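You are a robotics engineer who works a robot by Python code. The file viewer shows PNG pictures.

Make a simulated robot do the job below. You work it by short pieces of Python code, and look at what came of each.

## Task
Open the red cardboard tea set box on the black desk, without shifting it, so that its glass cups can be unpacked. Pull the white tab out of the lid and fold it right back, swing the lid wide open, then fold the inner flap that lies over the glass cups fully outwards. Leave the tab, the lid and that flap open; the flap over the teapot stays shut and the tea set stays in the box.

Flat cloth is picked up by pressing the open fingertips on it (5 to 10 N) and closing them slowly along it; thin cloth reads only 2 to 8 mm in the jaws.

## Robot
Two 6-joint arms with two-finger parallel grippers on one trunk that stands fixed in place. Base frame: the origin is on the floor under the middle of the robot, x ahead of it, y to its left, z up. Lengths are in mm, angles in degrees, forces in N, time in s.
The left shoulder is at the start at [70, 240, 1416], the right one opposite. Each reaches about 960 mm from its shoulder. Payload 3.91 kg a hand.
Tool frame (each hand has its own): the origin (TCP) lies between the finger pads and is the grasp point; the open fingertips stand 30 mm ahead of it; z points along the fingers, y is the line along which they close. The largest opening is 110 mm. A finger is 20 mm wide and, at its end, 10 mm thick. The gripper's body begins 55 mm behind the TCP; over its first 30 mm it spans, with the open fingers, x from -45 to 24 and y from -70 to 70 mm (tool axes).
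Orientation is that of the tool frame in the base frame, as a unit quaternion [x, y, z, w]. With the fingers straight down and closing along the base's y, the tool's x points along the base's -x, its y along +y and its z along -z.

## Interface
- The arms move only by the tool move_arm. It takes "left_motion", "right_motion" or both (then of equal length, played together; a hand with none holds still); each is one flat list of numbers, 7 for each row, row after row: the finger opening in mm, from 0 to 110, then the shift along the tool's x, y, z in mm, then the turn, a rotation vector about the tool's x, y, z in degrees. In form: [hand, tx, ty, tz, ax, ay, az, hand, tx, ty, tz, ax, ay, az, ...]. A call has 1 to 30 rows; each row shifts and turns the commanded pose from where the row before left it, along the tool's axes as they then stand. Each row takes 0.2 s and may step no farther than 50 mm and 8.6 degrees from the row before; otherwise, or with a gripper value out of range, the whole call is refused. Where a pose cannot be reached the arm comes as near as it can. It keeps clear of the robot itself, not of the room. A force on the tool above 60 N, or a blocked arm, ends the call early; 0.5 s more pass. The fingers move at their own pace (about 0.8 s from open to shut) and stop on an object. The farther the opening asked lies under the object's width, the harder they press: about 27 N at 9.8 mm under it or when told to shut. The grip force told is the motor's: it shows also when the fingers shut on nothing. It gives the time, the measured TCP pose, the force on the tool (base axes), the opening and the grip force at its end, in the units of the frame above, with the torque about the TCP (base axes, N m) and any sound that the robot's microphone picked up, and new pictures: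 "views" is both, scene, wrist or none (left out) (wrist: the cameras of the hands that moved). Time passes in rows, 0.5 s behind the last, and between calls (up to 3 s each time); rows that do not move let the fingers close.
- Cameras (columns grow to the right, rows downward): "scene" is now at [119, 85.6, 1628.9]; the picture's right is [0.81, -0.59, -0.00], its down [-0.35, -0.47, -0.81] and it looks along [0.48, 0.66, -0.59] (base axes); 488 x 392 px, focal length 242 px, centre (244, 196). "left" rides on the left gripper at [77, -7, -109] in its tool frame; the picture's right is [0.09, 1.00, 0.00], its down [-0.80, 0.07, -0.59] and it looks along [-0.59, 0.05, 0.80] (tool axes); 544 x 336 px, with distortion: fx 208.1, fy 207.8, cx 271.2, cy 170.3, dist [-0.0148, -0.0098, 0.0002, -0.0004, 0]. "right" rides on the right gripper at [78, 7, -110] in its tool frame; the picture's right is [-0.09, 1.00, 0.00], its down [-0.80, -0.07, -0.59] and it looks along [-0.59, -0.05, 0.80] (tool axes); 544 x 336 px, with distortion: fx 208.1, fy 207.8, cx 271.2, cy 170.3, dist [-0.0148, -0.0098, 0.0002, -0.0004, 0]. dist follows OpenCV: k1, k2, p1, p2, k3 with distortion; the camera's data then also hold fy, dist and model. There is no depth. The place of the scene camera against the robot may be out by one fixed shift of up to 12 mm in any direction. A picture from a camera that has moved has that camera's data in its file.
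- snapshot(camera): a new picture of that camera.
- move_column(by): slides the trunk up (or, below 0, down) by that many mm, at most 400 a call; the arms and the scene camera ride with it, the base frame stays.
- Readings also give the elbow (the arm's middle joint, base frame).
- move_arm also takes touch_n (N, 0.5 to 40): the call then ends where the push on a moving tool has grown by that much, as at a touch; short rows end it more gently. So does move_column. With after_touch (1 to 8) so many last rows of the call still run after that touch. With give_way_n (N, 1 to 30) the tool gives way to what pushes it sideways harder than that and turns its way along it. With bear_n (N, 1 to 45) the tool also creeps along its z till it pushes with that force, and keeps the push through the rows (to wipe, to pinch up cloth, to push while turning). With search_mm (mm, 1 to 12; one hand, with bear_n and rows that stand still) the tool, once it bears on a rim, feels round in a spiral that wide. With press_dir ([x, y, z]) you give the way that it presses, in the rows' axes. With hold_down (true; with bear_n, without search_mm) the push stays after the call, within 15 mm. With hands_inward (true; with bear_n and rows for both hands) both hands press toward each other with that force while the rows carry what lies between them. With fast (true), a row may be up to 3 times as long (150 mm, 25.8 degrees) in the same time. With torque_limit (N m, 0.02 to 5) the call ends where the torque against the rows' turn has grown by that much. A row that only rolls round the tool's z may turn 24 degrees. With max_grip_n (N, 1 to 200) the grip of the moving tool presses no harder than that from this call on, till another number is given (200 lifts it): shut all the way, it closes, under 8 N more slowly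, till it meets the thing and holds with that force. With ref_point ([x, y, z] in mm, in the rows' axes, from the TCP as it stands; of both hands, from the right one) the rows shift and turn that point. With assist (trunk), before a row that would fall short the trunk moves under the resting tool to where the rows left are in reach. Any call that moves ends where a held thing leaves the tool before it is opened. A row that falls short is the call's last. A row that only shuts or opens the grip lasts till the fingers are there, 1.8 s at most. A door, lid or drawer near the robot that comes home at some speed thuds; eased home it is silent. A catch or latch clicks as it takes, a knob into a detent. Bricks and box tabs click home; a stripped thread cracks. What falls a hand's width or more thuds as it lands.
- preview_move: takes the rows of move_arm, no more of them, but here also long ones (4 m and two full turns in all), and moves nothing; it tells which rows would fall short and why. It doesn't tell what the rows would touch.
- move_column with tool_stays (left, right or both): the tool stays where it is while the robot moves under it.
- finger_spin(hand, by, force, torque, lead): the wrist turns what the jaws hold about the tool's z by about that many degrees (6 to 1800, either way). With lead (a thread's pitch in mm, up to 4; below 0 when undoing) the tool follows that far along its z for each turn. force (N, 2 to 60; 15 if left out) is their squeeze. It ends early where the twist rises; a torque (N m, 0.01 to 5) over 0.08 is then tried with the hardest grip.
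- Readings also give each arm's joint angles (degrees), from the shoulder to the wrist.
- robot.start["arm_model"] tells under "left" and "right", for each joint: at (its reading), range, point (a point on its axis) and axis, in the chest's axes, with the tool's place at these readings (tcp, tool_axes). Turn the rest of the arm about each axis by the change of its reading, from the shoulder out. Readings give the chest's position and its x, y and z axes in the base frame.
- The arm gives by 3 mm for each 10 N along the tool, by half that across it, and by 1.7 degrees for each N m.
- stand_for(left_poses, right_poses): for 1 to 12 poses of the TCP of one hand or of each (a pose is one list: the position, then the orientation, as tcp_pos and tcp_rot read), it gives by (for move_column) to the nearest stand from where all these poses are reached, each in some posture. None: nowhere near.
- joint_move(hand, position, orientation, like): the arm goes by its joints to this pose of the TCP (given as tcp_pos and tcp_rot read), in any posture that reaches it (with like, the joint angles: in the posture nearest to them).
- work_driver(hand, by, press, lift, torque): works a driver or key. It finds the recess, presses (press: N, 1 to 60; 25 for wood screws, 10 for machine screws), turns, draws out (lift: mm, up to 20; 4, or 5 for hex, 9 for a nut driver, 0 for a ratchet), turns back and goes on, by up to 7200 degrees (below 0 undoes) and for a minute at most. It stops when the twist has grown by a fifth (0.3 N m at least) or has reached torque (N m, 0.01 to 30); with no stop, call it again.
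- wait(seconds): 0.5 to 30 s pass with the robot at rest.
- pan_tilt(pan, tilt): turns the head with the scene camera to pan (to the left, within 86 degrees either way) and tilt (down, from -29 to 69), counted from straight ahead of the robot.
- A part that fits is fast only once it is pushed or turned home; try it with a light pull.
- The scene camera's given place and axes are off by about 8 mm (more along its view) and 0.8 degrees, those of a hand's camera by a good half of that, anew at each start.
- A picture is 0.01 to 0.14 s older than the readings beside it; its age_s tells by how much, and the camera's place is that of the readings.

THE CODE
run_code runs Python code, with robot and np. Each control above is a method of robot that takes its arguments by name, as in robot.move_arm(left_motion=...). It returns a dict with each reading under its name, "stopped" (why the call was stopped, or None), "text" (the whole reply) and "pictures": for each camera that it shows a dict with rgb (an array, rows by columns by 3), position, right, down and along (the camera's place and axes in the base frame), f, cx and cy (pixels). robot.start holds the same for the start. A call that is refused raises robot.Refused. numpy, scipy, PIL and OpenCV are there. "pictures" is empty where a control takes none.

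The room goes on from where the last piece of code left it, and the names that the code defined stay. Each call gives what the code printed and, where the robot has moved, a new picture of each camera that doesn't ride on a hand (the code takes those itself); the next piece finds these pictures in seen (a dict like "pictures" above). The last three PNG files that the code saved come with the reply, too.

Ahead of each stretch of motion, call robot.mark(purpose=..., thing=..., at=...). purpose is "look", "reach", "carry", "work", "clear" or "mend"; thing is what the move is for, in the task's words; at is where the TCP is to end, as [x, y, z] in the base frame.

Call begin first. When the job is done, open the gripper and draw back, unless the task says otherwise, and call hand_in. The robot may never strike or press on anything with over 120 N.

Request:
begin()

```text
The code runs in /workdir/runs/start0.
t: 0.0
left_tcp_pos: [725.5, 240.3, 1100.3]
left_tcp_rot: [0.0, 1.0, 0.0, 0.0]
left_wrist_force: [-0.1, 0.0, 0.3]
left_wrist_torque: [-0.02, -0.01, -0.01]
left_gripper_width: 110.0
left_grasp_force: 0.1
left_joint angles: [47.8, 0.0, 0.0, 68.2, 0.0, -115.8, 0.1]
left_elbow: [386.5, 239.1, 1158.6]
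right_tcp_pos: [725.4, -240.7, 1101.5]
right_tcp_rot: [0.0, 1.0, 0.0, 0.0]
right_wrist_force: [0.1, -0.2, -0.7]
right_wrist_torque: [0.03, -0.01, 0.0]
right_gripper_width: 110.2
right_grasp_force: 0.2
right_joint angles: [47.9, 0.0, 0.0, 68.2, 0.0, -115.8, 0.0]
right_elbow: [389.6, -238.1, 1154.0]
trunk travel left (down, up): [-911.0, 29.0]
chest position: [6.7, 0.2, 1415.8]
chest axes: [[1.0, 0.0, -0.0041], [0.0, 1.0, 0.0], [0.0041, 0.0, 1.0]]
head pan, tilt: [53.9, 35.8]
at 0 s; pictures: scene
```

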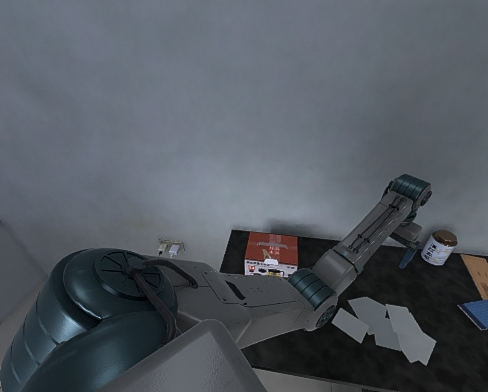

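```python
from PIL import Image
import cv2, json
s=robot.start
print(s.keys())
for k,v in s.items():
    if k not in('pictures','text'): print(k,v)
def save(p,name,scale=1,crop=None):
    im=Image.fromarray(p['rgb'])
    if crop: im=im.crop(crop)
    im=im.resize((int(im.width*scale),int(im.height*scale)),Image.LANCZOS); im.save(name)
P0=s['pictures']['scene']
print({k:v for k,v in P0.items() if k!='rgb'})
save(P0,'a.png',6,(200,190,360,330))
for c in('left','right'):
    r=robot.snapshot(camera=c); p=r['pictures'][c]; print({k:v for k,v in p.items() if k!='rgb'}); save(p,c+'.png',2)
```

```text
dict_keys(['stopped', 'text', 't', 'left_tcp_pos', 'left_tcp_rot', 'left_wrist_force', 'left_wrist_torque', 'left_gripper_width', 'left_grasp_force', 'left_joint angles', 'left_elbow', 'right_tcp_pos', 'right_tcp_rot', 'right_wrist_force', 'right_wrist_torque', 'right_gripper_width', 'right_grasp_force', 'right_joint angles', 'right_elbow', 'trunk travel left (down, up)', 'chest position', 'chest axes', 'head pan, tilt', 'pictures', 'arm_model'])
stopped None
t 0.0
left_tcp_pos [725.5, 240.3, 1100.3]
left_tcp_rot [0.0, 1.0, 0.0, 0.0]
left_wrist_force [-0.1, 0.0, 0.3]
left_wrist_torque [-0.02, -0.01, -0.01]
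left_gripper_width 110.0
left_grasp_force 0.1
left_joint angles [47.8, 0.0, 0.0, 68.2, 0.0, -115.8, 0.1]
left_elbow [386.5, 239.1, 1158.6]
right_tcp_pos [725.4, -240.7, 1101.5]
right_tcp_rot [0.0, 1.0, 0.0, 0.0]
right_wrist_force [0.1, -0.2, -0.7]
right_wrist_torque [0.03, -0.01, 0.0]
right_gripper_width 110.2
right_grasp_force 0.2
right_joint angles [47.9, 0.0, 0.0, 68.2, 0.0, -115.8, 0.0]
right_elbow [389.6, -238.1, 1154.0]
trunk travel left (down, up) [-911.0, 29.0]
chest position [6.7, 0.2, 1415.8]
chest axes [[1.0, 0.0, -0.0041], [0.0, 1.0, 0.0], [0.0041, 0.0, 1.0]]
head pan, tilt [53.9, 35.8]
arm_model {'left': {'at': [47.76, 0.0, 0.0, 68.22, 0.03, -115.77, 0.09], 'range': [[-66.0, 170.0], [-23.0, 147.0], [0.0, 0.0], [2.0, 144.0], [-164.0, 164.0], [-115.0, 115.0], [-172.0, 172.0]], 'point': [[64.2, 165.8, 1.0], [64.2, 240.0, 1.0], [155.6, 240.0, -81.3], [382.2, 239.9, -258.6], [494.4, 239.9, -225.6], [714.1, 239.9, -117.5], [714.5, 239.9, -172.5]], 'axis': [[0.0, -1.0, 0.0], [0.6692, 0.0, 0.7431], [0.0, 0.0, 0.0], [0.0, -1.0, 0.0], [-0.8972, 0.0, -0.4416], [-0.0003, -1.0, 0.0005], [-0.0077, 0.0005, 1.0]], 'slides': [False, False, False, False, False, False, False], 'tcp': [715.5, 239.9, -307.5], 'tool_axes': [[-1.0, -0.0013, -0.0077], [-0.0013, 1.0, -0.0005], [0.0077, -0.0005, -1.0]]}, 'right': {'at': [47.85, 0.02, 0.0, 68.19, 0.0, -115.77, -0.04], 'range': [[-66.0, 170.0], [-23.0, 147.0], [0.0, 0.0], [2.0, 144.0], [-164.0, 164.0], [-115.0, 115.0], [-172.0, 172.0]], 'point': [[64.2, -165.8, 1.0], [64.2, -240.0, 1.0], [155.7, -240.1, -81.2], [382.7, -240.1, -258.0], [494.8, -240.2, -225.0], [714.3, -240.2, -116.6], [714.8, -240.2, -171.6]], 'axis': [[0.0, -1.0, 0.0], [-0.668, 0.0, -0.7442], [0.0, 0.0, 0.0], [-0.0002, -1.0, 0.0002], [0.8966, -0.0001, 0.4428], [-0.0002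, -1.0, 0.0002], [0.0089, -0.0002, -1.0]], 'slides': [False, False, False, False, False, False, False], 'tcp': [716.0, -240.2, -306.6], 'tool_axes': [[-1.0, -0.0004, -0.0089], [-0.0004, 1.0, -0.0002], [0.0089, -0.0002, -1.0]]}}
{'position': array([ 119. ,   85.6, 1628.9]), 'right': array([ 0.8082, -0.5888, -0.0033]), 'down': array([-0.3479, -0.473 , -0.8095]), 'along': array([ 0.4751,  0.6554, -0.5871]), 'f': 242.1, 'cx': 244.0, 'cy': 196.0, 'age_s': 0.04}
{'position': array([ 648.4,  233. , 1209.9]), 'right': array([-9.090e-02,  9.959e-01, -2.000e-04]), 'down': array([0.801 , 0.0732, 0.5941]), 'along': array([ 0.5917,  0.0539, -0.8043]), 'f': 208.1, 'cx': 271.2, 'cy': 170.3, 'fy': 207.8, 'dist': array([-0.0148, -0.0098,  0.0002, -0.0004,  0.    ]), 'model': 'radial', 'age_s': 0.019}
{'position': array([ 646.3, -232.6, 1210.3]), 'right': array([ 8.870e-02,  9.961e-01, -2.000e-04]), 'down': array([ 0.8014, -0.0713,  0.5938]), 'along': array([ 0.5915, -0.0528, -0.8046]), 'f': 208.1, 'cx': 271.2, 'cy': 170.3, 'fy': 207.8, 'dist': array([-0.0148, -0.0098,  0.0002, -0.0004,  0.    ]), 'model': 'radial', 'age_s': 0.046}
at 0 s; pictures: a.png, left.png, right.png
```

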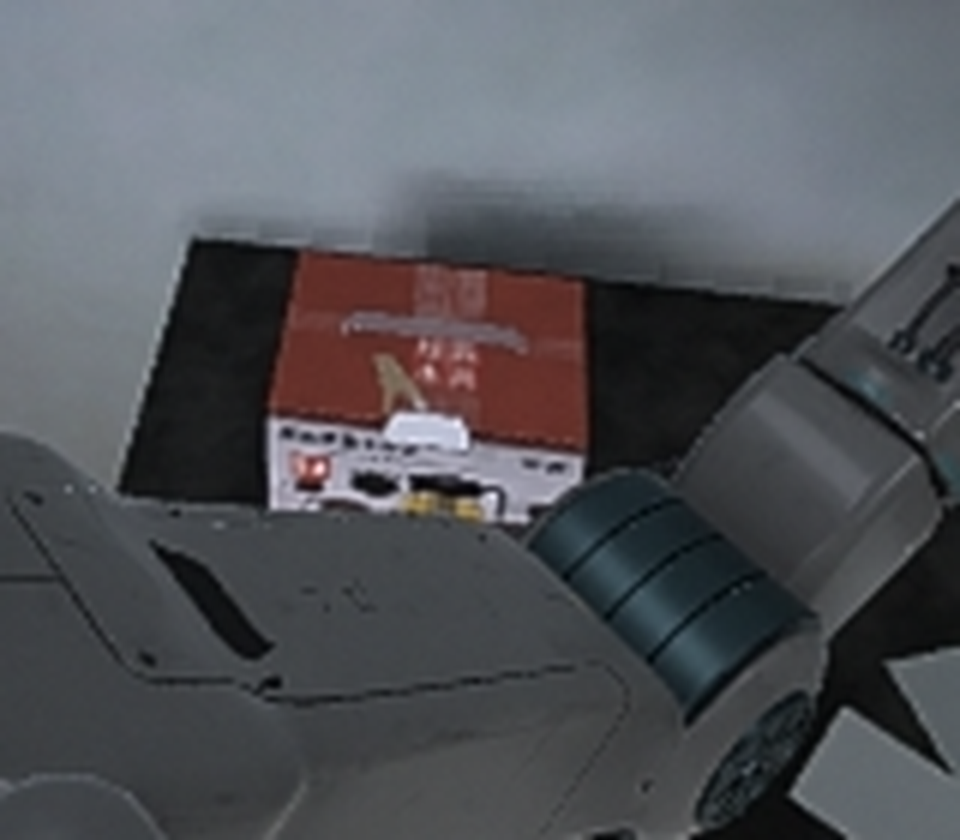

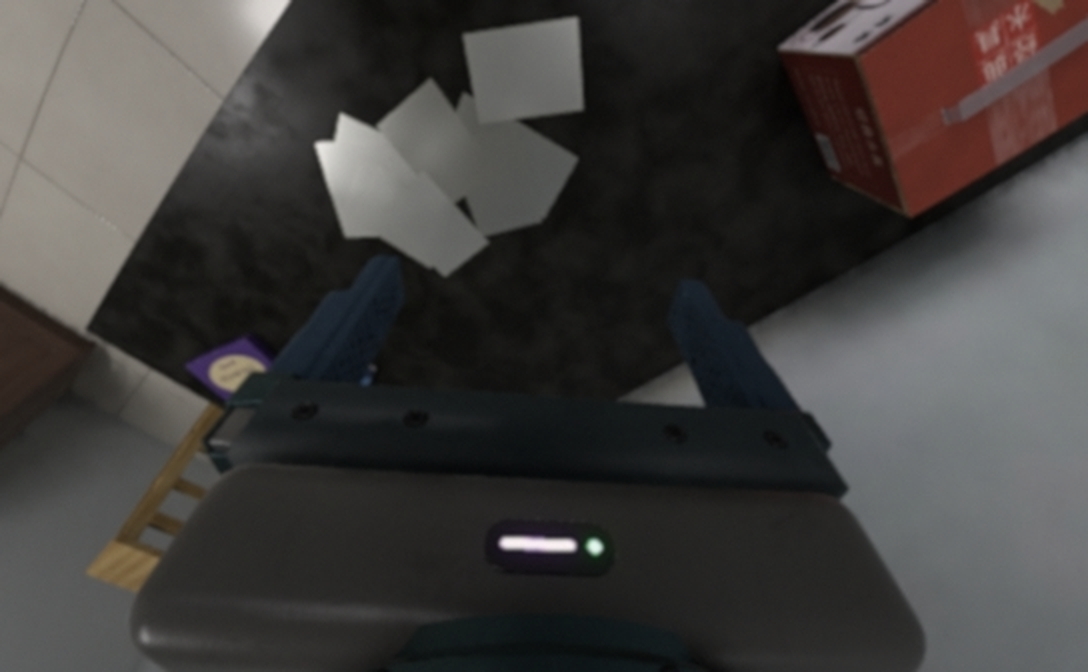

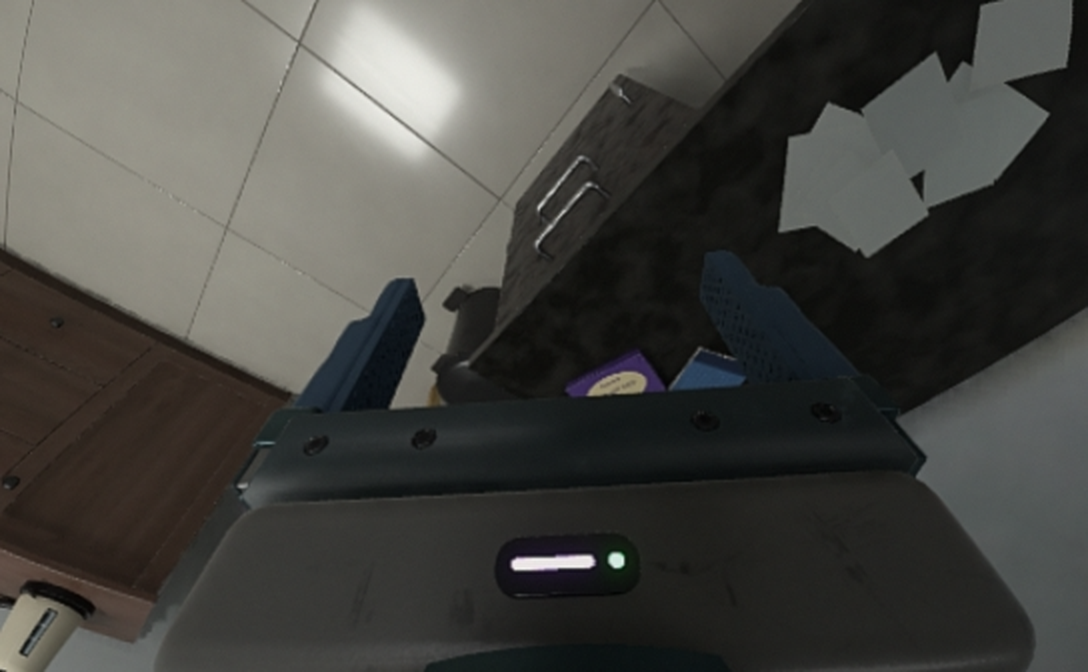

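```python
from scipy.spatial.transform import Rotation as Rot
def ray(p,u,v):
    if 'dist' in p:
        K=np.array([[p['f'],0,p['cx']],[0,p['fy'],p['cy']],[0,0,1]])
        x,y=cv2.undistortPoints(np.array([[[u,v]]],float),K,np.array(p['dist']))[0,0]
    else: x,y=(u-p['cx'])/p['f'],(v-p['cy'])/p['f']
    d=p['along']+x*p['right']+y*p['down']; return np.array(p['position']),d/np.linalg.norm(d)
def proj(p,X):
    X=np.atleast_2d(X)-p['position']
    c=np.stack([X@p['right'],X@p['down'],X@p['along']],1)
    K=np.array([[p['f'],0,p['cx']],[0,p.get('fy',p['f']),p['cy']],[0,0,1]])
    return cv2.projectPoints(c,np.zeros(3),np.zeros(3),K,np.array(p.get('dist',np.zeros(5)),float))[0][:,0]
def tri(*rs):
    A=np.zeros((3,3));b=np.zeros(3)
    for o,d in rs:
        M=np.eye(3)-np.outer(d,d);A+=M;b+=M@o
    X=np.linalg.solve(A,b)
    return X,[round(float(np.linalg.norm(np.cross(X-o,d))),1) for o,d in rs]
def onz(p,u,v,z):
    o,d=ray(p,u,v); return o+d*(z-o[2])/d[2]
np.set_printoptions(precision=1,suppress=True)
L0=robot.snapshot(camera='left')['pictures']['left']
R0=robot.snapshot(camera='right')['pictures']['right']
sc=lambda u,v:(200+u/6-.5,190+v/6-.5)
print(tri(ray(P0,*sc(585,455)),ray(L0,858/2,55/2)))
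print(tri(ray(P0,*sc(586,281)),ray(L0,910/2,217/2)))
print(tri(ray(R0,868/2,256/2),ray(L0,445/2,276/2)))
print(tri(ray(R0,1049/2,114/2),ray(L0,578/2,158/2)))
save(L0,'l.png',6,(380,0,544,130))
save(P0,'s.png',2.5)
```

```text
(array([635. , 451.8, 864.3]), [1.3, 1.3])
(array([739.6, 552.1, 873.7]), [0.9, 0.9])
(array([892. , 136.9, 756.8]), [2.7, 2.7])
(array([742.6, 278.4, 757.2]), [3.7, 3.7])
at 0 s; pictures: l.png, s.png
```

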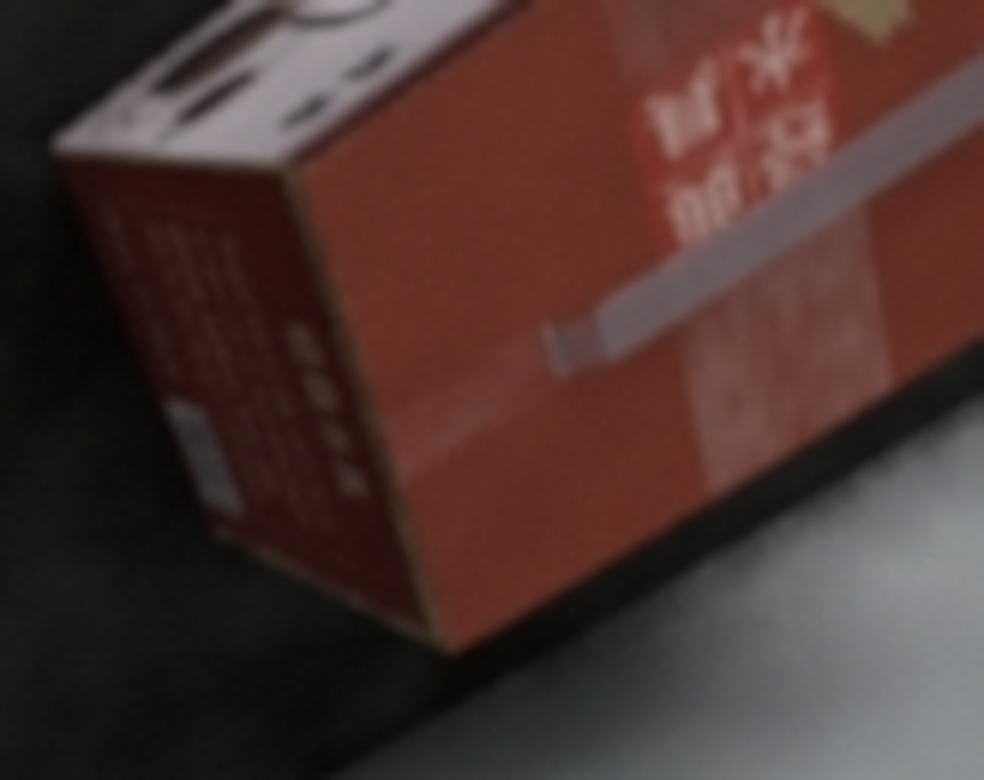

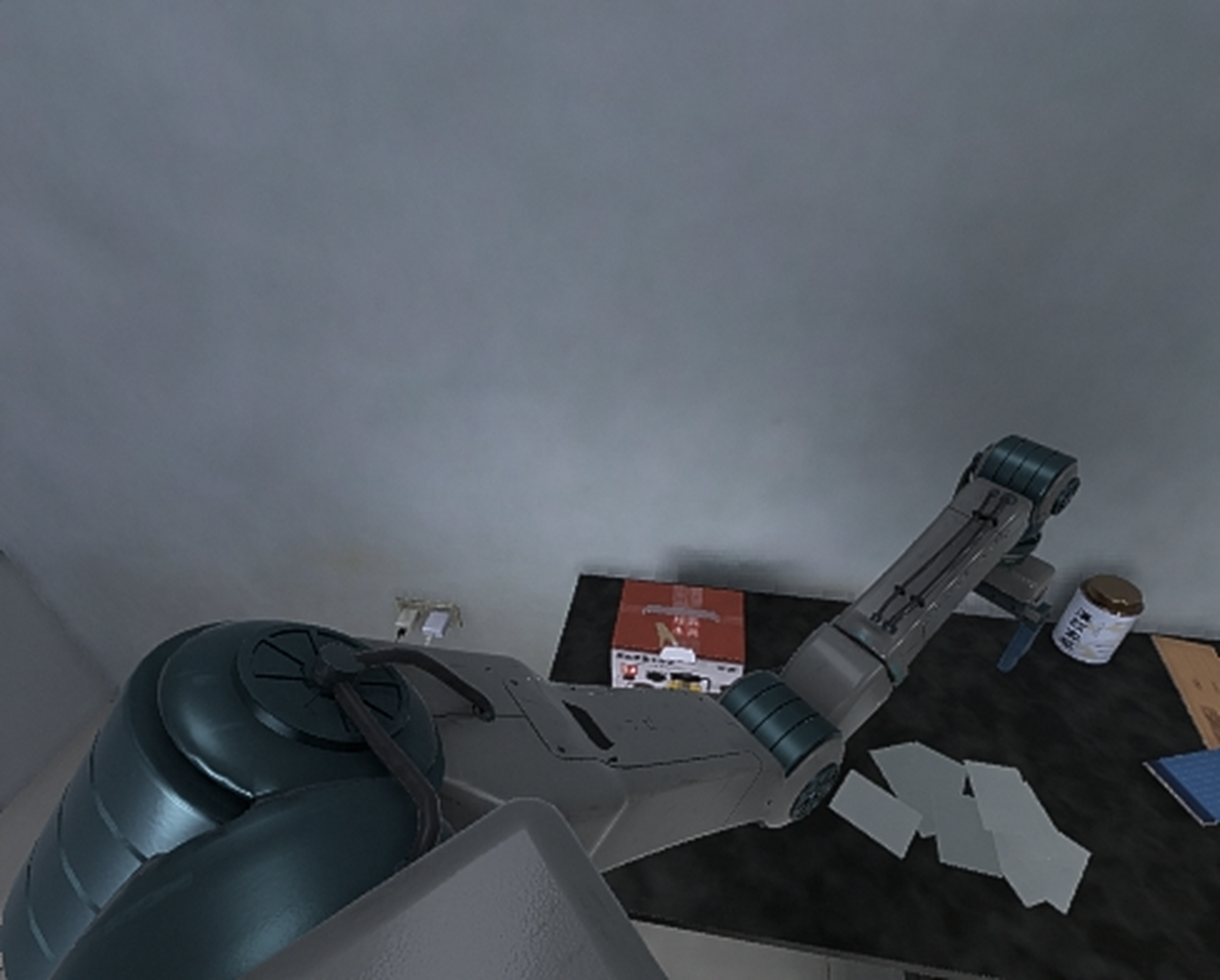

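```python
for n,(u,v) in dict(BL=(301,250),BR=(586,281),FR=(585,455),FL=(268,416),tabL=(385,440),tabR=(467,449),tabL2=(393,413),tabR2=(462,420),hL=(345,328),hR=(525,348)).items():
    print(n,onz(P0,*sc(u,v),870))
for n,(u,v) in dict(FR=(290,165),BR=(453,655),h=(552,350)).items():
    print(n,onz(L0,380+u/6-.5,v/6-.5,870))
for n,(u,v) in dict(FRb=(53,148),BRb=(215,535)).items():
    print(n,onz(L0,380+u/6-.5,v/6-.5,755),onz(L0,380+u/6-.5,v/6-.5,740))
for n,(u,v) in dict(dBL=(580,574),dL=(551,678),dB=(1150,633),dF=(630,915),dF2=(1080,975)).items():
    print(n,onz(P0,u/2.5,v/2.5,755))
save(P0,'a.png',14,(238,225,308,285))
```

```text
BL [596.5 702.5 870. ]
BR [743.4 555.3 870. ]
FR [630.5 447.7 870. ]
FL [485.9 592.3 870. ]
tabL [535.2 532.  870. ]
tabR [573.  495.6 870. ]
tabL2 [553.5 545.8 870. ]
tabR2 [586.1 514.7 870. ]
hL [574.6 622.8 870. ]
hR [662.9 535.2 870. ]
FR [635.1 447.6 870. ]
BR [740.3 554.6 870. ]
h [663.4 534.2 870. ]
FRb [635.2 445.1 755. ] [634.8 452.1 740. ]
BRb [739.4 549.7 755. ] [742.4 560.1 740. ]
dBL [602.3 859.1 755. ]
dL [419.5 675.6 755. ]
dB [1365.   106.1  755. ]
dF [313.7 315.3 755. ]
dF2 [700.4 -42.  755. ]
at 0 s; pictures: a.png
```

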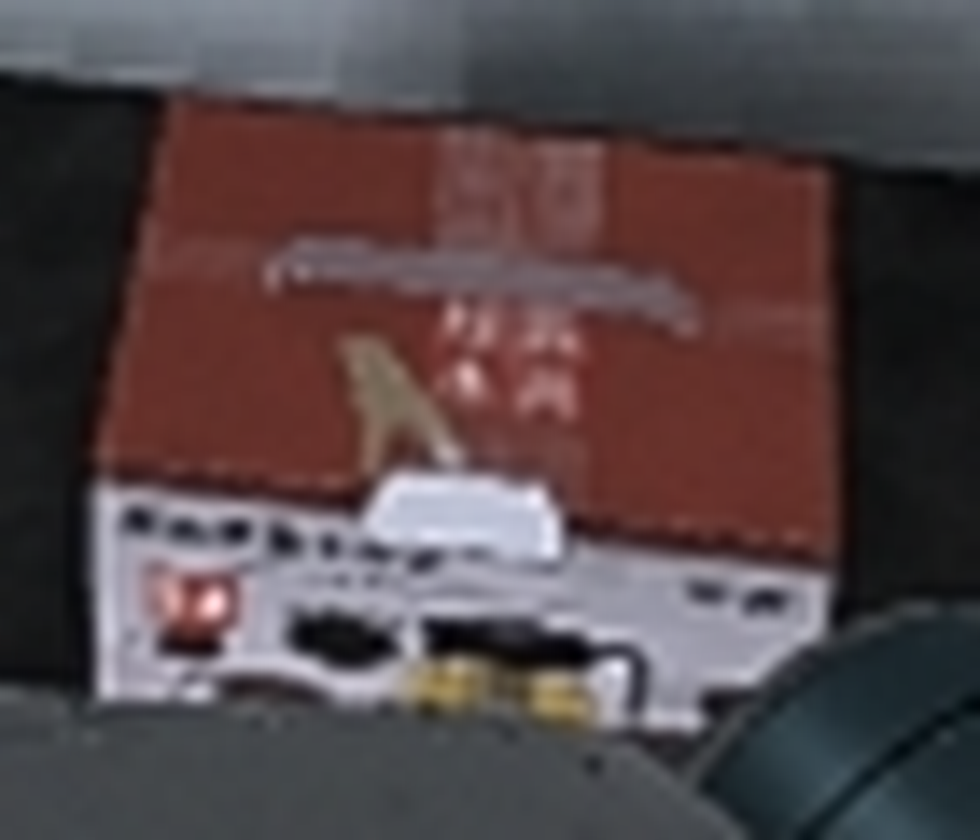

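```python
from scipy.spatial.transform import Slerp
from scipy.optimize import least_squares
U=np.array([1,-1,0])/2**.5; V=np.array([1,1,0])/2**.5; Z=np.array([0,0,1.])
O=np.array([560.,520.,0])  # front edge middle
def B(u,v,z): return O+u*U+v*V+z*Z
def toB(X): X=np.array(X)-O; return np.array([X@U,X@V,X@Z])
def frame(zd,xd):
    zd=np.array(zd,float);zd/=np.linalg.norm(zd);xd=np.array(xd,float);xd=xd-zd*(xd@zd);xd/=np.linalg.norm(xd)
    return Rot.from_matrix(np.stack([xd,np.cross(zd,xd),zd],1))
cmd={'left':(np.array(s['left_tcp_pos']),Rot.from_quat(s['left_tcp_rot'])),'right':(np.array(s['right_tcp_pos']),Rot.from_quat(s['right_tcp_rot']))}
def rows_from(p,R,poses):
    out=[]
    for (g,q,Q) in poses:
        out.append([g,*R.inv().apply(q-p),*(R.inv()*Q).as_rotvec(degrees=True)]);p,R=q,Q
    return [float(x) for r in out for x in r]
def line(p,R,q,Q,g,step=35,ang=7,n=None,ease=False):
    if n is None: n=int(max(1,np.ceil(np.linalg.norm(q-p)/step),np.ceil(np.degrees((R.inv()*Q).magnitude())/ang)))
    sl=Slerp([0,1],Rot.concatenate([R,Q]))
    ts=np.arange(1,n+1)/n
    if ease: ts=0.5*ts+0.5*(0.5-0.5*np.cos(np.pi*ts))
    return [(g,p+(q-p)*t,sl(min(t,1))) for t in ts]
def status(r,h='left'):
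    p=np.array(r[h+'_tcp_pos']);R=Rot.from_quat(r[h+'_tcp_rot']);F=np.array(r[h+'_wrist_force'])
    print('stop',r['stopped'],'| t',r['t'],'tcpB',toB(p),'err',toB(p)-toB(cmd[h][0]),'aerr %.1f'%np.degrees((R.inv()*cmd[h][1]).magnitude()),'F(uvz)',np.array([F@U,F@V,F[2]]),'w',r[h+'_gripper_width'],'gf',r[h+'_grasp_force'],'j',r[h+'_joint angles'],{k:v for k,v in r.items() if 'sound' in k or 'heard' in k})
def go(poses,h='left',**kw):
    r=robot.move_arm(**{h+'_motion':rows_from(*cmd[h],poses)},**kw)
    cmd[h]=(poses[-1][1],poses[-1][2])
    status(r,h)
    if r['stopped']: cmd[h]=(np.array(r[h+'_tcp_pos']),Rot.from_quat(r[h+'_tcp_rot']))
    return r
def prev(poses,h='left'):
    r=robot.preview_move(**{h+'_motion':rows_from(*cmd[h],poses)});print(r['text']);return r
AM=s['arm_model']
chest=np.array(s['chest position']);CA=np.array(s['chest axes']).T
def fk(q,h='left'):
    m=AM[h];R=Rot.identity();t=np.zeros(3);pts=[]
    for i in range(7):
        p=np.array(m['point'][i]);pts.append(R.apply(p)+t)
        a=np.array(m['axis'][i]);Ri=Rot.from_rotvec(a*np.radians(q[i]-m['at'][i]))
        t=R.apply(p-Ri.apply(p))+t;R=R*Ri
    P=R.apply(m['tcp'])+t;T=R.as_matrix()@np.array(m['tool_axes']).T
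    return CA@P+chest,Rot.from_matrix(CA@T),np.array(pts)@CA.T+chest
def ik(P,Q,q0,h='left'):
    idx=[0,1,3,4,5,6];rg=np.array(AM[h]['range'])[idx]
    def full(x): q=np.zeros(7);q[idx]=x;return q
    def f(x):
        p,R,_=fk(full(x),h);return np.r_[p-P,300*(R.inv()*Q).as_rotvec()]
    r=least_squares(f,np.clip(np.array(q0)[idx],rg[:,0]+.1,rg[:,1]-.1),bounds=(rg[:,0],rg[:,1]))
    return full(r.x),round(float(np.linalg.norm(r.fun)),1)
print(fk(s['left_joint angles'])[0])
q0=s['left_joint angles']
for name,P,Q in [('hover',B(0,-50,980),frame(-Z,-V)),('tab',B(0,10,900),frame(-Z,-V)),('tabx',B(0,10,900),frame(-Z,U)),('tab-x',B(0,10,900),frame(-Z,-U)),('tilt45',B(0,-20,890),frame(-Z+V,-V)),('tilt45 camup',B(0,-20,890),frame(-Z+V,V)),('tilt45 U',B(0,-20,890),frame(-Z+V,U)),('hor U',B(0,-30,870),frame(V,U)),('hor -U',B(0,-30,870),frame(V,-U)),('lidtop',B(0,200,1020),frame(-Z+V,-U)),('lidtop',B(0,200,1020),frame(-Z,-U))]:
    print(name,ik(P,Q,q0))
print(toB(cmd['left'][0]),toB([70,240,1416]),toB([70,-240,1416]))
```

```text
[ 721.   240.2 1105.7]
hover (array([  14.1,   35. ,    0. ,   90.6,   35.1, -104.5,   45.3]), 0.0)
tab (array([ 20.8,  30.8,   0. ,  68.5,  28.6, -92.1,  34.2]), 0.0)
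tabx (array([ 20.8,  30.8,   0. ,  68.5,  28.6, -92.1, 124.2]), 0.0)
tab-x (array([ 20.8,  30.8,   0. ,  68.5,  28.6, -92.1, -55.8]), 0.0)
tilt45 (array([ -0. ,  23.5,   0. ,  90.4, -11.7, -60.4,  54.7]), 0.0)
tilt45 camup (array([  -0. ,   23.5,    0. ,   90.4,  -11.7,  -60.4, -125.3]), 0.0)
tilt45 U (array([ -0. ,  23.5,   0. ,  90.4, -11.7, -60.4, 144.7]), 0.0)
hor U (array([-2.1, 13.1,  0. , 70.6, 81.3, 44.6, 30.5]), 0.0)
hor -U (array([ -2. ,  13.1,   0. ,  70.6, -98.8, -44.6,  30.6]), 0.0)
lidtop (array([ 30.3,  33.3,   0. ,  62.5,   3.8, -58.2, -54. ]), 0.0)
lidtop (array([ 68.5,  32.4,   0. ,   6. ,  11.6, -76.6, -78.1]), 12.6)
[ 314.8  -80.8 1100.3] [-148.5 -544.5 1416. ] [ 190.9 -883.9 1416. ]
at 0 s; pictures: none, as the robot has not moved
```

```python
Qd=frame(-Z,-V)
tgt=B(0,-25,965)
robot.mark(purpose='reach',thing='white tab',at=tgt.tolist())
path=line(*cmd['left'],tgt,Qd,90,n=12)
r=go(path[:8],views='both');L1=r['pictures']['left'];S1=r['pictures']['scene']
r=go(path[8:],views='both');L2=r['pictures']['left'];S2=r['pictures']['scene']
save(L1,'l1.png',2);save(L2,'l2.png',2)
print(r['text'])
```

```text
stop None | t 1.2 tcpB [ 299.2  -77.3 1091. ] err [194.2 -33.7  80.9] aerr 27.3 F(uvz) [-0.1 -0.9  0.3] w 89.8 gf 0.0 j [46.1, 1.6, 0.0, 69.9, 1.2, -115.9, 2.0] {}
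stop None | t 2.7 tcpB [ 213.3  -12.7 1046. ] err [213.3  12.3  81. ] aerr 27.5 F(uvz) [-0.4 -0.8 -0.9] w 89.8 gf 0.1 j [42.1, 12.3, 0.0, 68.1, 9.6, -110.1, 12.7] {}
t: 2.7
left_tcp_pos: [701.8, 360.2, 1046.0]
left_tcp_rot: [-0.152, 0.988, 0.002, 0.002]
left_wrist_force: [-0.9, -0.3, -0.9]
left_wrist_torque: [-0.02, 0.0, -0.02]
left_gripper_width: 89.8
left_grasp_force: 0.1
left_joint angles: [42.1, 12.3, 0.0, 68.1, 9.6, -110.1, 12.7]
left_elbow: [355.1, 327.9, 1129.5]
right_tcp_pos: [725.0, -240.7, 1101.7]
right_tcp_rot: [0.0, 1.0, 0.0, 0.0]
right_wrist_force: [-0.9, -0.2, 0.6]
right_wrist_torque: [0.0, 0.0, 0.01]
right_gripper_width: 110.2
right_grasp_force: 0.2
right_joint angles: [47.9, 0.0, 0.0, 68.2, 0.0, -115.8, -0.1]
right_elbow: [389.6, -238.1, 1154.0]
left joints allow a turn about the tool's z of: [180.0, -160.0]
trunk travel left (down, up): [-911.0, 29.0]
chest position: [6.5, 0.5, 1415.8]
chest axes: [[1.0, 0.0, -0.0039], [0.0, 1.0, -0.0002], [0.0039, 0.0002, 1.0]]
head pan, tilt: [53.9, 35.8]
at 3 s; pictures: scene, l1.png, l2.png
```

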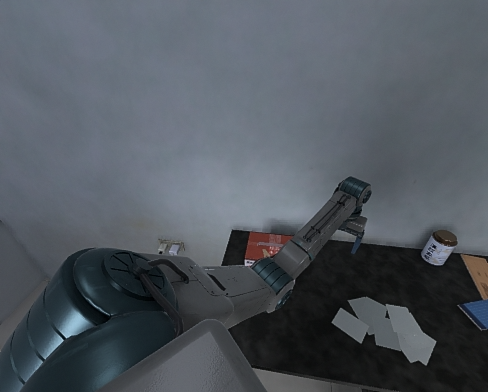

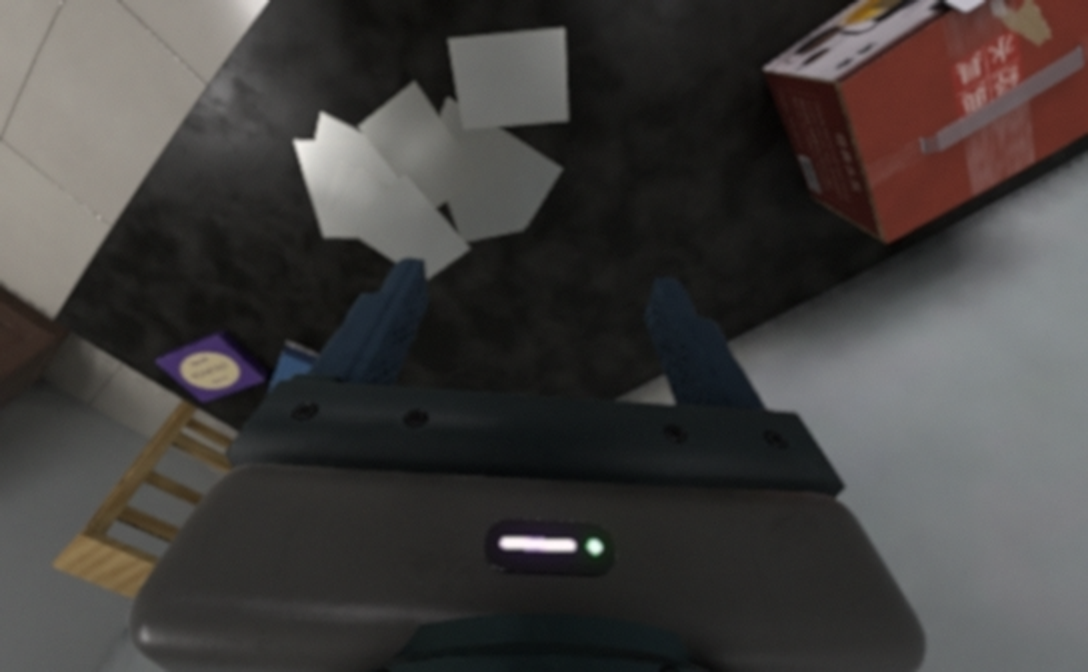

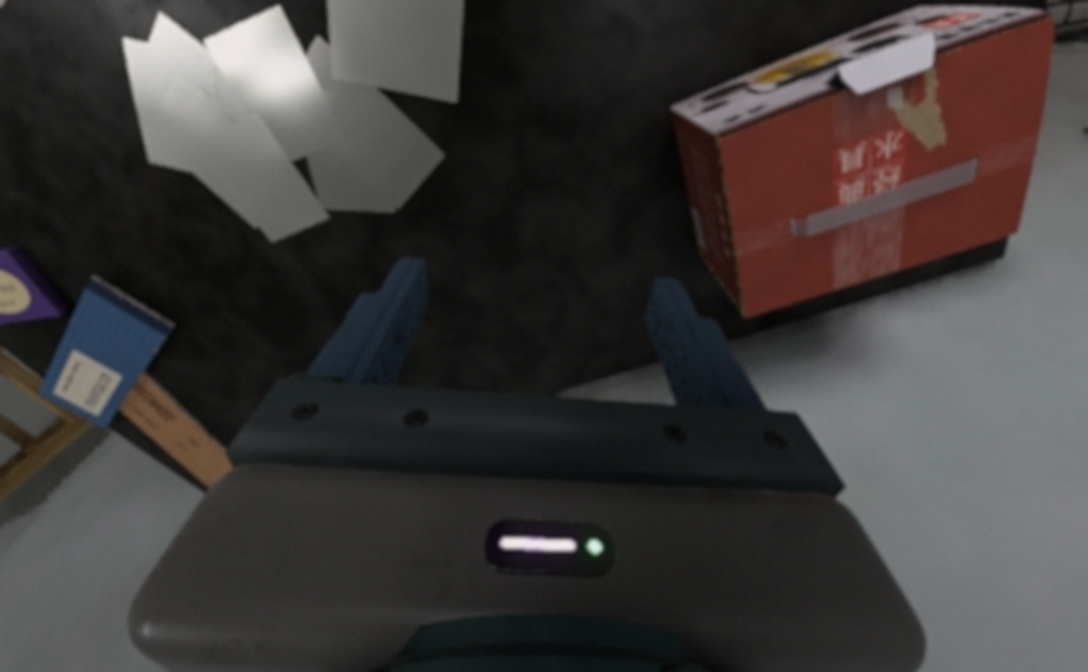

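```python
last=r
def sync(r,h='left'): cmd[h]=(np.array(r[h+'_tcp_pos']),Rot.from_quat(r[h+'_tcp_rot']))
def extra(r):
    for l in r['text'].split('\n'):
        if not l.startswith(('t:','left_','right_','trunk travel','chest','head pan','left joints allow','right joints allow')): print('  >>',l)
def go(poses,h='left',**kw):
    global last,chest,CA
    r=robot.move_arm(**{h+'_motion':rows_from(*cmd[h],poses)},**kw)
    cmd[h]=(poses[-1][1],poses[-1][2])
    status(r,h);extra(r);last=r
    chest=np.array(r['chest position']);CA=np.array(r['chest axes']).T
    if r['stopped'] or np.linalg.norm(np.array(r[h+'_tcp_pos'])-cmd[h][0])>8: sync(r,h);print('  resynced')
    return r
sync(r)
path=line(*cmd['left'],tgt,Qd,90,n=8)
prev(path)
save(L2,'l2.png',10,(400,0,490,65))
```

```text
every row is in reach
at 3 s; pictures: scene, l2.png
```

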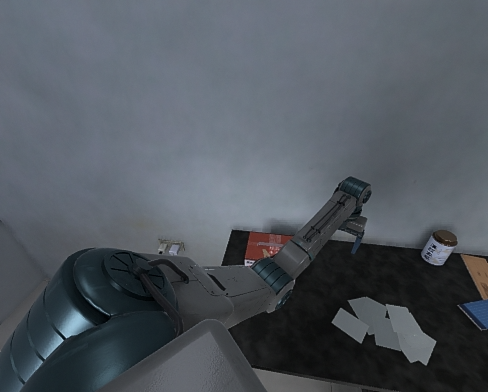

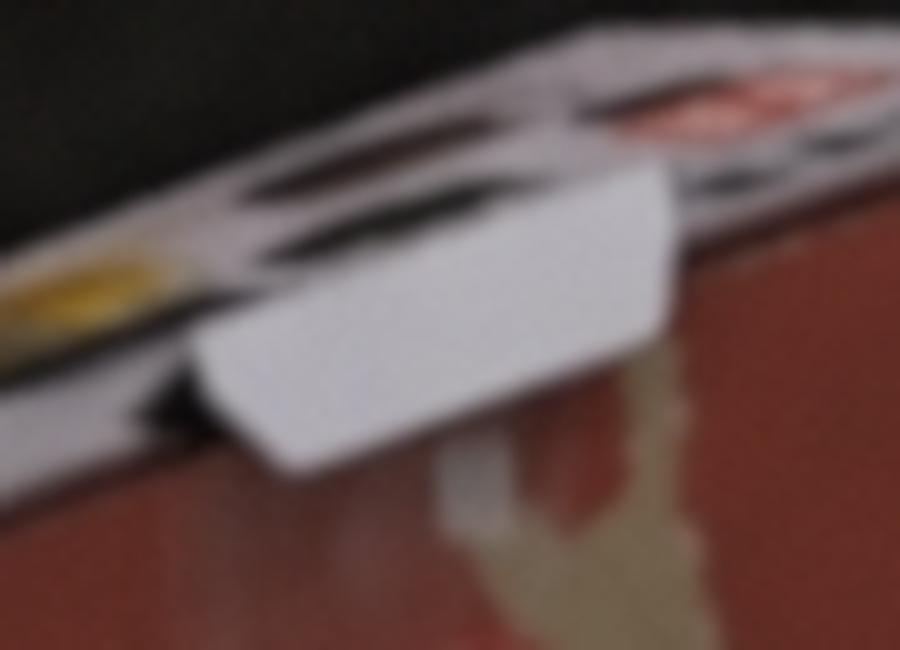

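```python
tgt=B(0,-30,955)
robot.mark(purpose='reach',thing='white tab',at=tgt.tolist())
path=line(*cmd['left'],tgt,Qd,90,n=8)
r=go(path[:5],views='both');L3=r['pictures']['left'];S3=r['pictures']['scene']
r=go(path[5:],views='both');L4=r['pictures']['left'];S4=r['pictures']['scene']
save(L3,'l1.png',2);save(L4,'l2.png',2)
```

```text
stop None | t 5.1 tcpB [ 78.3 -24.4 990.1] err [-1.7 -0.9  1. ] aerr 0.5 F(uvz) [-0.2 -0.9  0.2] w 89.8 gf 0.1 j [25.5, 25.4, 0.0, 81.8, 24.2, -107.9, 31.0] {}
stop None | t 6.2 tcpB [ -0.2 -30.1 956.8] err [-0.2 -0.1  1.8] aerr 0.5 F(uvz) [ 0.3 -0.3 -0.7] w 89.8 gf 0.0 j [15.2, 34.4, 0.0, 85.5, 34.2, -101.2, 42.6] {}
at 6 s; pictures: scene, l1.png, l2.png
```

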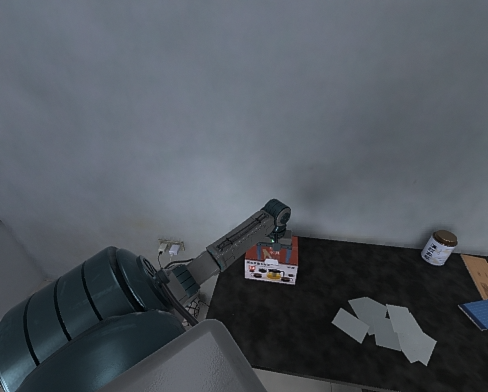

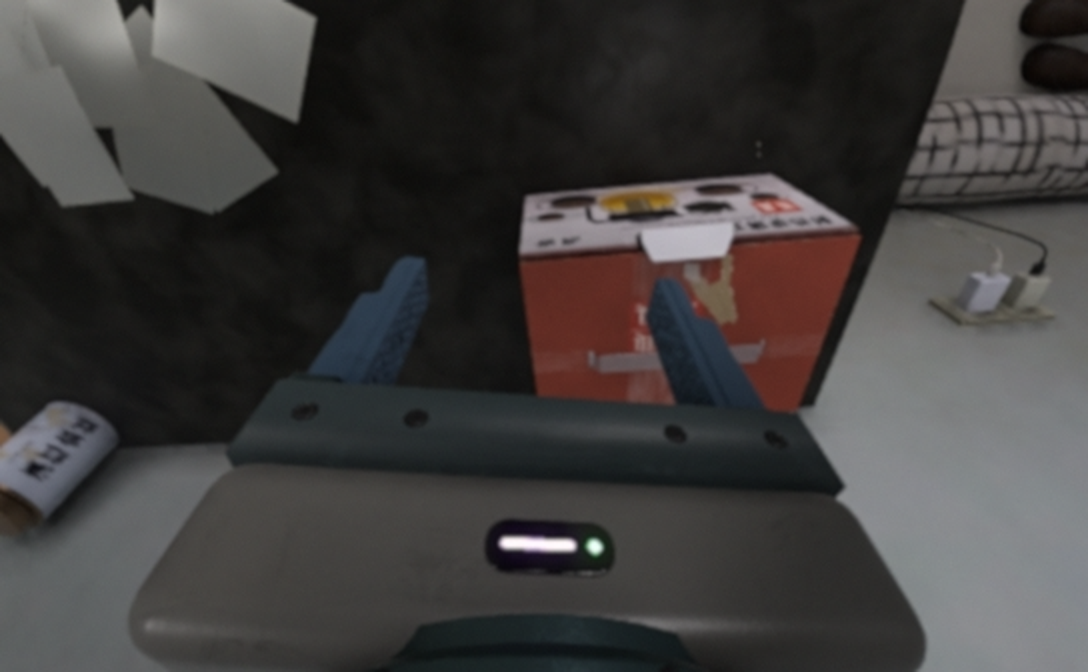

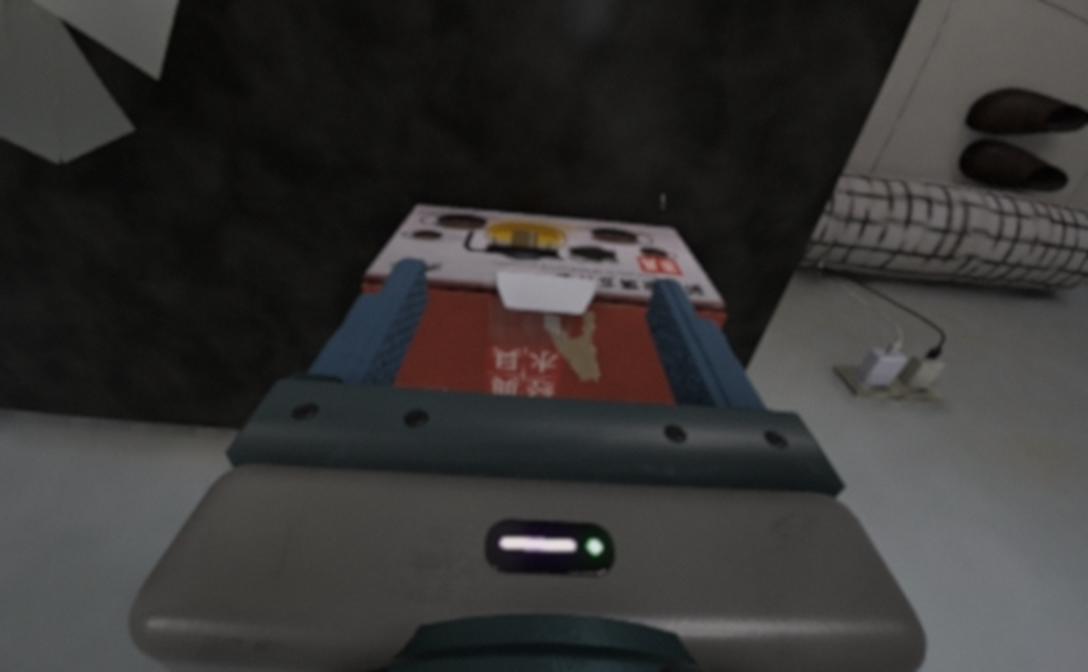

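```python
def avg(cam='left',n=8):
    ps=[robot.snapshot(camera=cam)['pictures'][cam] for _ in range(n)]
    p=dict(ps[-1]);p['rgb']=np.clip(np.mean([q['rgb'].astype(float) for q in ps],0)+.5,0,255).astype(np.uint8);return p
def save(p,name,scale=1,crop=None,gain=1,pts=None):
    im=Image.fromarray(np.clip(p['rgb'].astype(float)*gain,0,255).astype(np.uint8))
    if crop: im=im.crop(crop)
    im=im.resize((int(im.width*scale),int(im.height*scale)),Image.BICUBIC)
    if pts is not None:
        a=np.array(im)
        for x,y in proj(p,np.array(pts)):
            cv2.circle(a,(int((x+.5-(crop[0] if crop else 0))*scale),int((y+.5-(crop[1] if crop else 0))*scale)),3,(0,255,0),-1)
        im=Image.fromarray(a)
    im.save(name)
L4=avg()
save(L4,'l4.png',12,(235,115,315,175),1.5)
save(L3,'l3.png',12,(305,90,385,150),1.5)
save(S3,'s3.png',14,(238,225,308,290),1.2)
```

```text
at 6 s; pictures: l4.png, l3.png, s3.png
```

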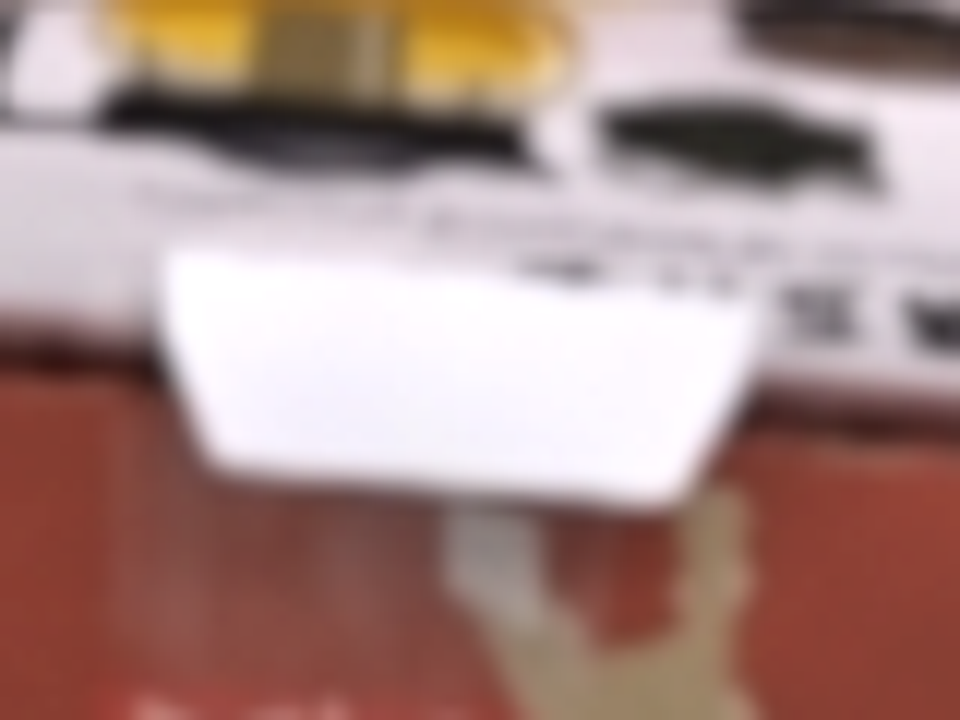

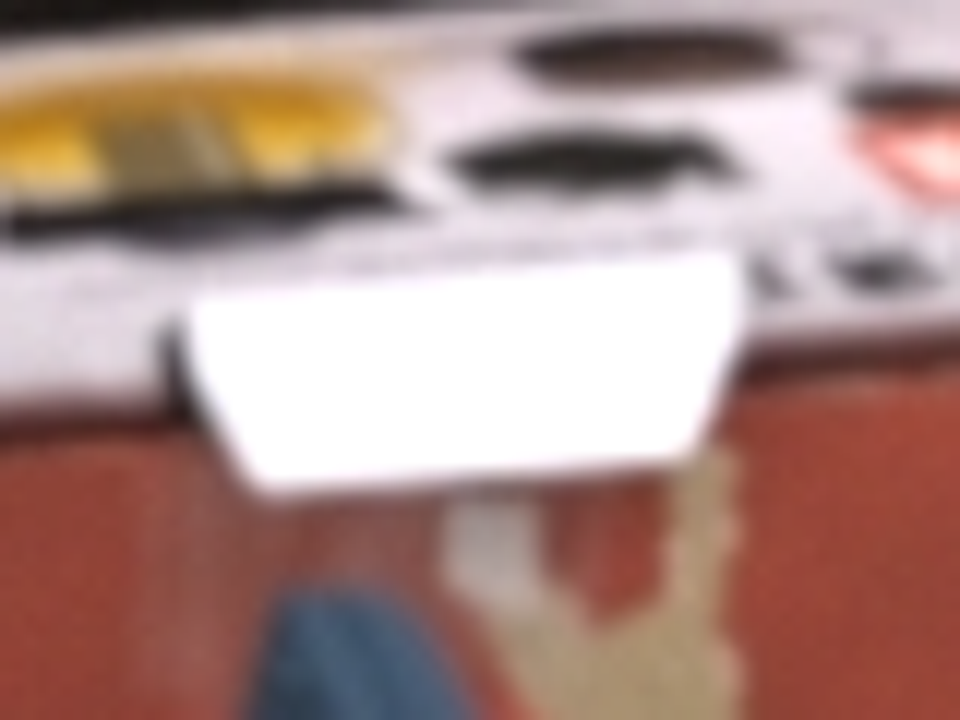

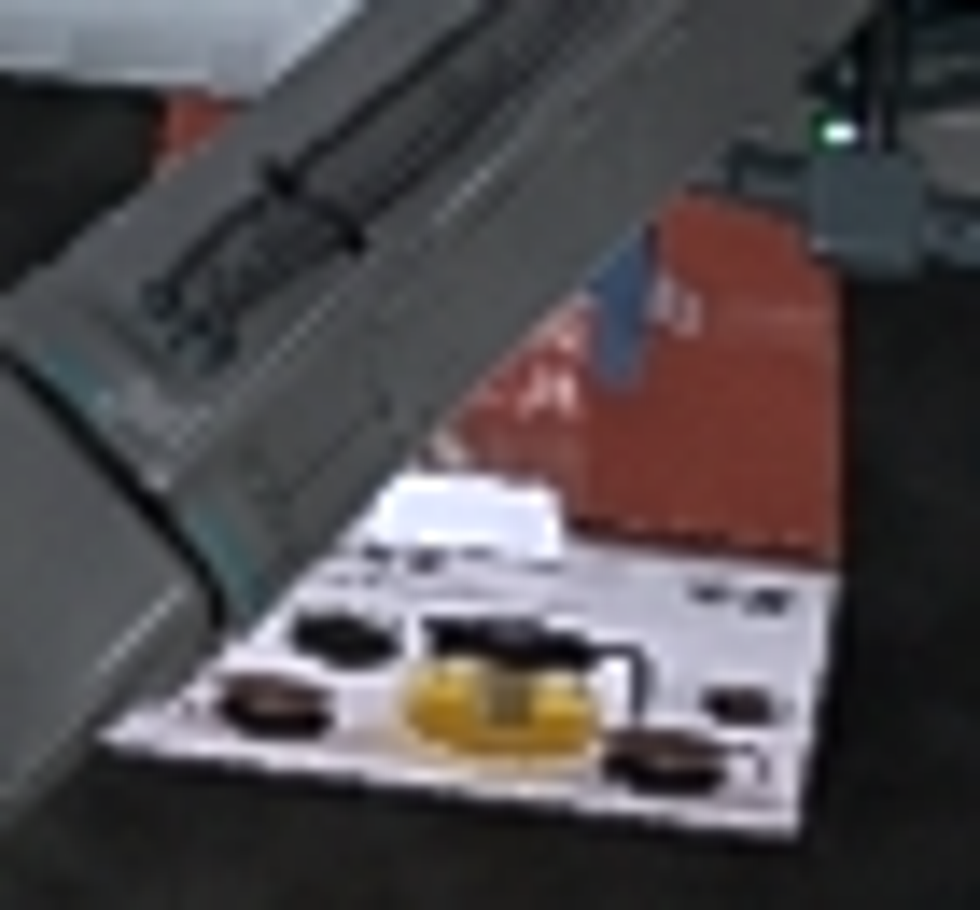

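```python
def cp(x0,y0,k): return lambda u,v:(x0+u/k-.5,y0+v/k-.5)
c4=cp(235,115,12);c3=cp(305,90,12);c2=cp(400,0,10);h2=cp(0,0,2);cs=cp(238,225,14)
obs={
'tab FR':[(L4,c4(163,250)),(L3,c3(188,300)),(L2,c2(190,335))],
'tab FL':[(L4,c4(760,305)),(L3,c3(738,250)),(L2,c2(668,158))],
'tab BR':[(L4,c4(212,472)),(L3,c3(255,497)),(L2,c2(290,477))],
'tab BL':[(L4,c4(680,510)),(L3,c3(692,462)),(L2,c2(667,328))],
'FR':[(L4,h2(362,290)),(L3,h2(520,262)),(L2,h2(719,138)),(L1,h2(835,86)),(L0,h2(858,56))],
'FL':[(L4,h2(727,322)),(L3,h2(861,238)),(L2,h2(1054,17))],
'FRb':[(L4,h2(416,204)),(L3,h2(526,195)),(L2,h2(671,107)),(L1,h2(763,68)),(L0,h2(779,48))],
'FLb':[(L4,h2(675,227)),(L3,h2(771,174)),(L2,h2(920,4))],
'BR':[(L2,h2(746,319)),(L1,h2(887,243)),(L0,h2(910,217))],
'tear':[(L4,h2(598,379)),(L3,h2(735,319)),(L2,h2(945,142)),(L1,h2(1050,37))],
'plug':[(L4,h2(835,367)),(L3,h2(929,300))],
}
for k,o in obs.items():
    X,e=tri(*[ray(p,*uv) for p,uv in o]);print(k,toB(X),e)
save(L2,'l2.png',5,(325,0,544,170),1.2)
save(L3,'l3.png',5,(250,75,440,210),1.2)
save(L4,'l4.png',5,(170,90,380,210),1.2)
```

```text
tab FR [ 22.2  -3.4 857.8] [1.2, 0.5, 1.6]
tab FL [-32.6  -3.6 858.9] [1.5, 0.8, 1.1]
tab BR [ 16.4  13.9 868. ] [1.0, 0.6, 1.3]
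tab BL [-26.8  12.9 869.4] [1.4, 1.0, 1.9]
FR [ 98.   10.4 857.7] [5.2, 0.8, 1.5, 3.6, 2.0]
FL [-109.7   11.1  863.7] [3.6, 0.5, 3.4]
FRb [ 97.7   6.1 733.7] [0.9, 0.6, 0.3, 2.1, 0.6]
FLb [-112.6    6.5  732.2] [1.2, 1.8, 1.9]
BR [ 96.5 162.8 855.9] [1.6, 1.2, 0.5]
tear [-45.5  67.1 858.6] [2.0, 0.4, 0.6, 1.8]
plug [-596.1  342.9  453.2] [1.9, 1.9]
at 6 s; pictures: l2.png, l3.png, l4.png
```

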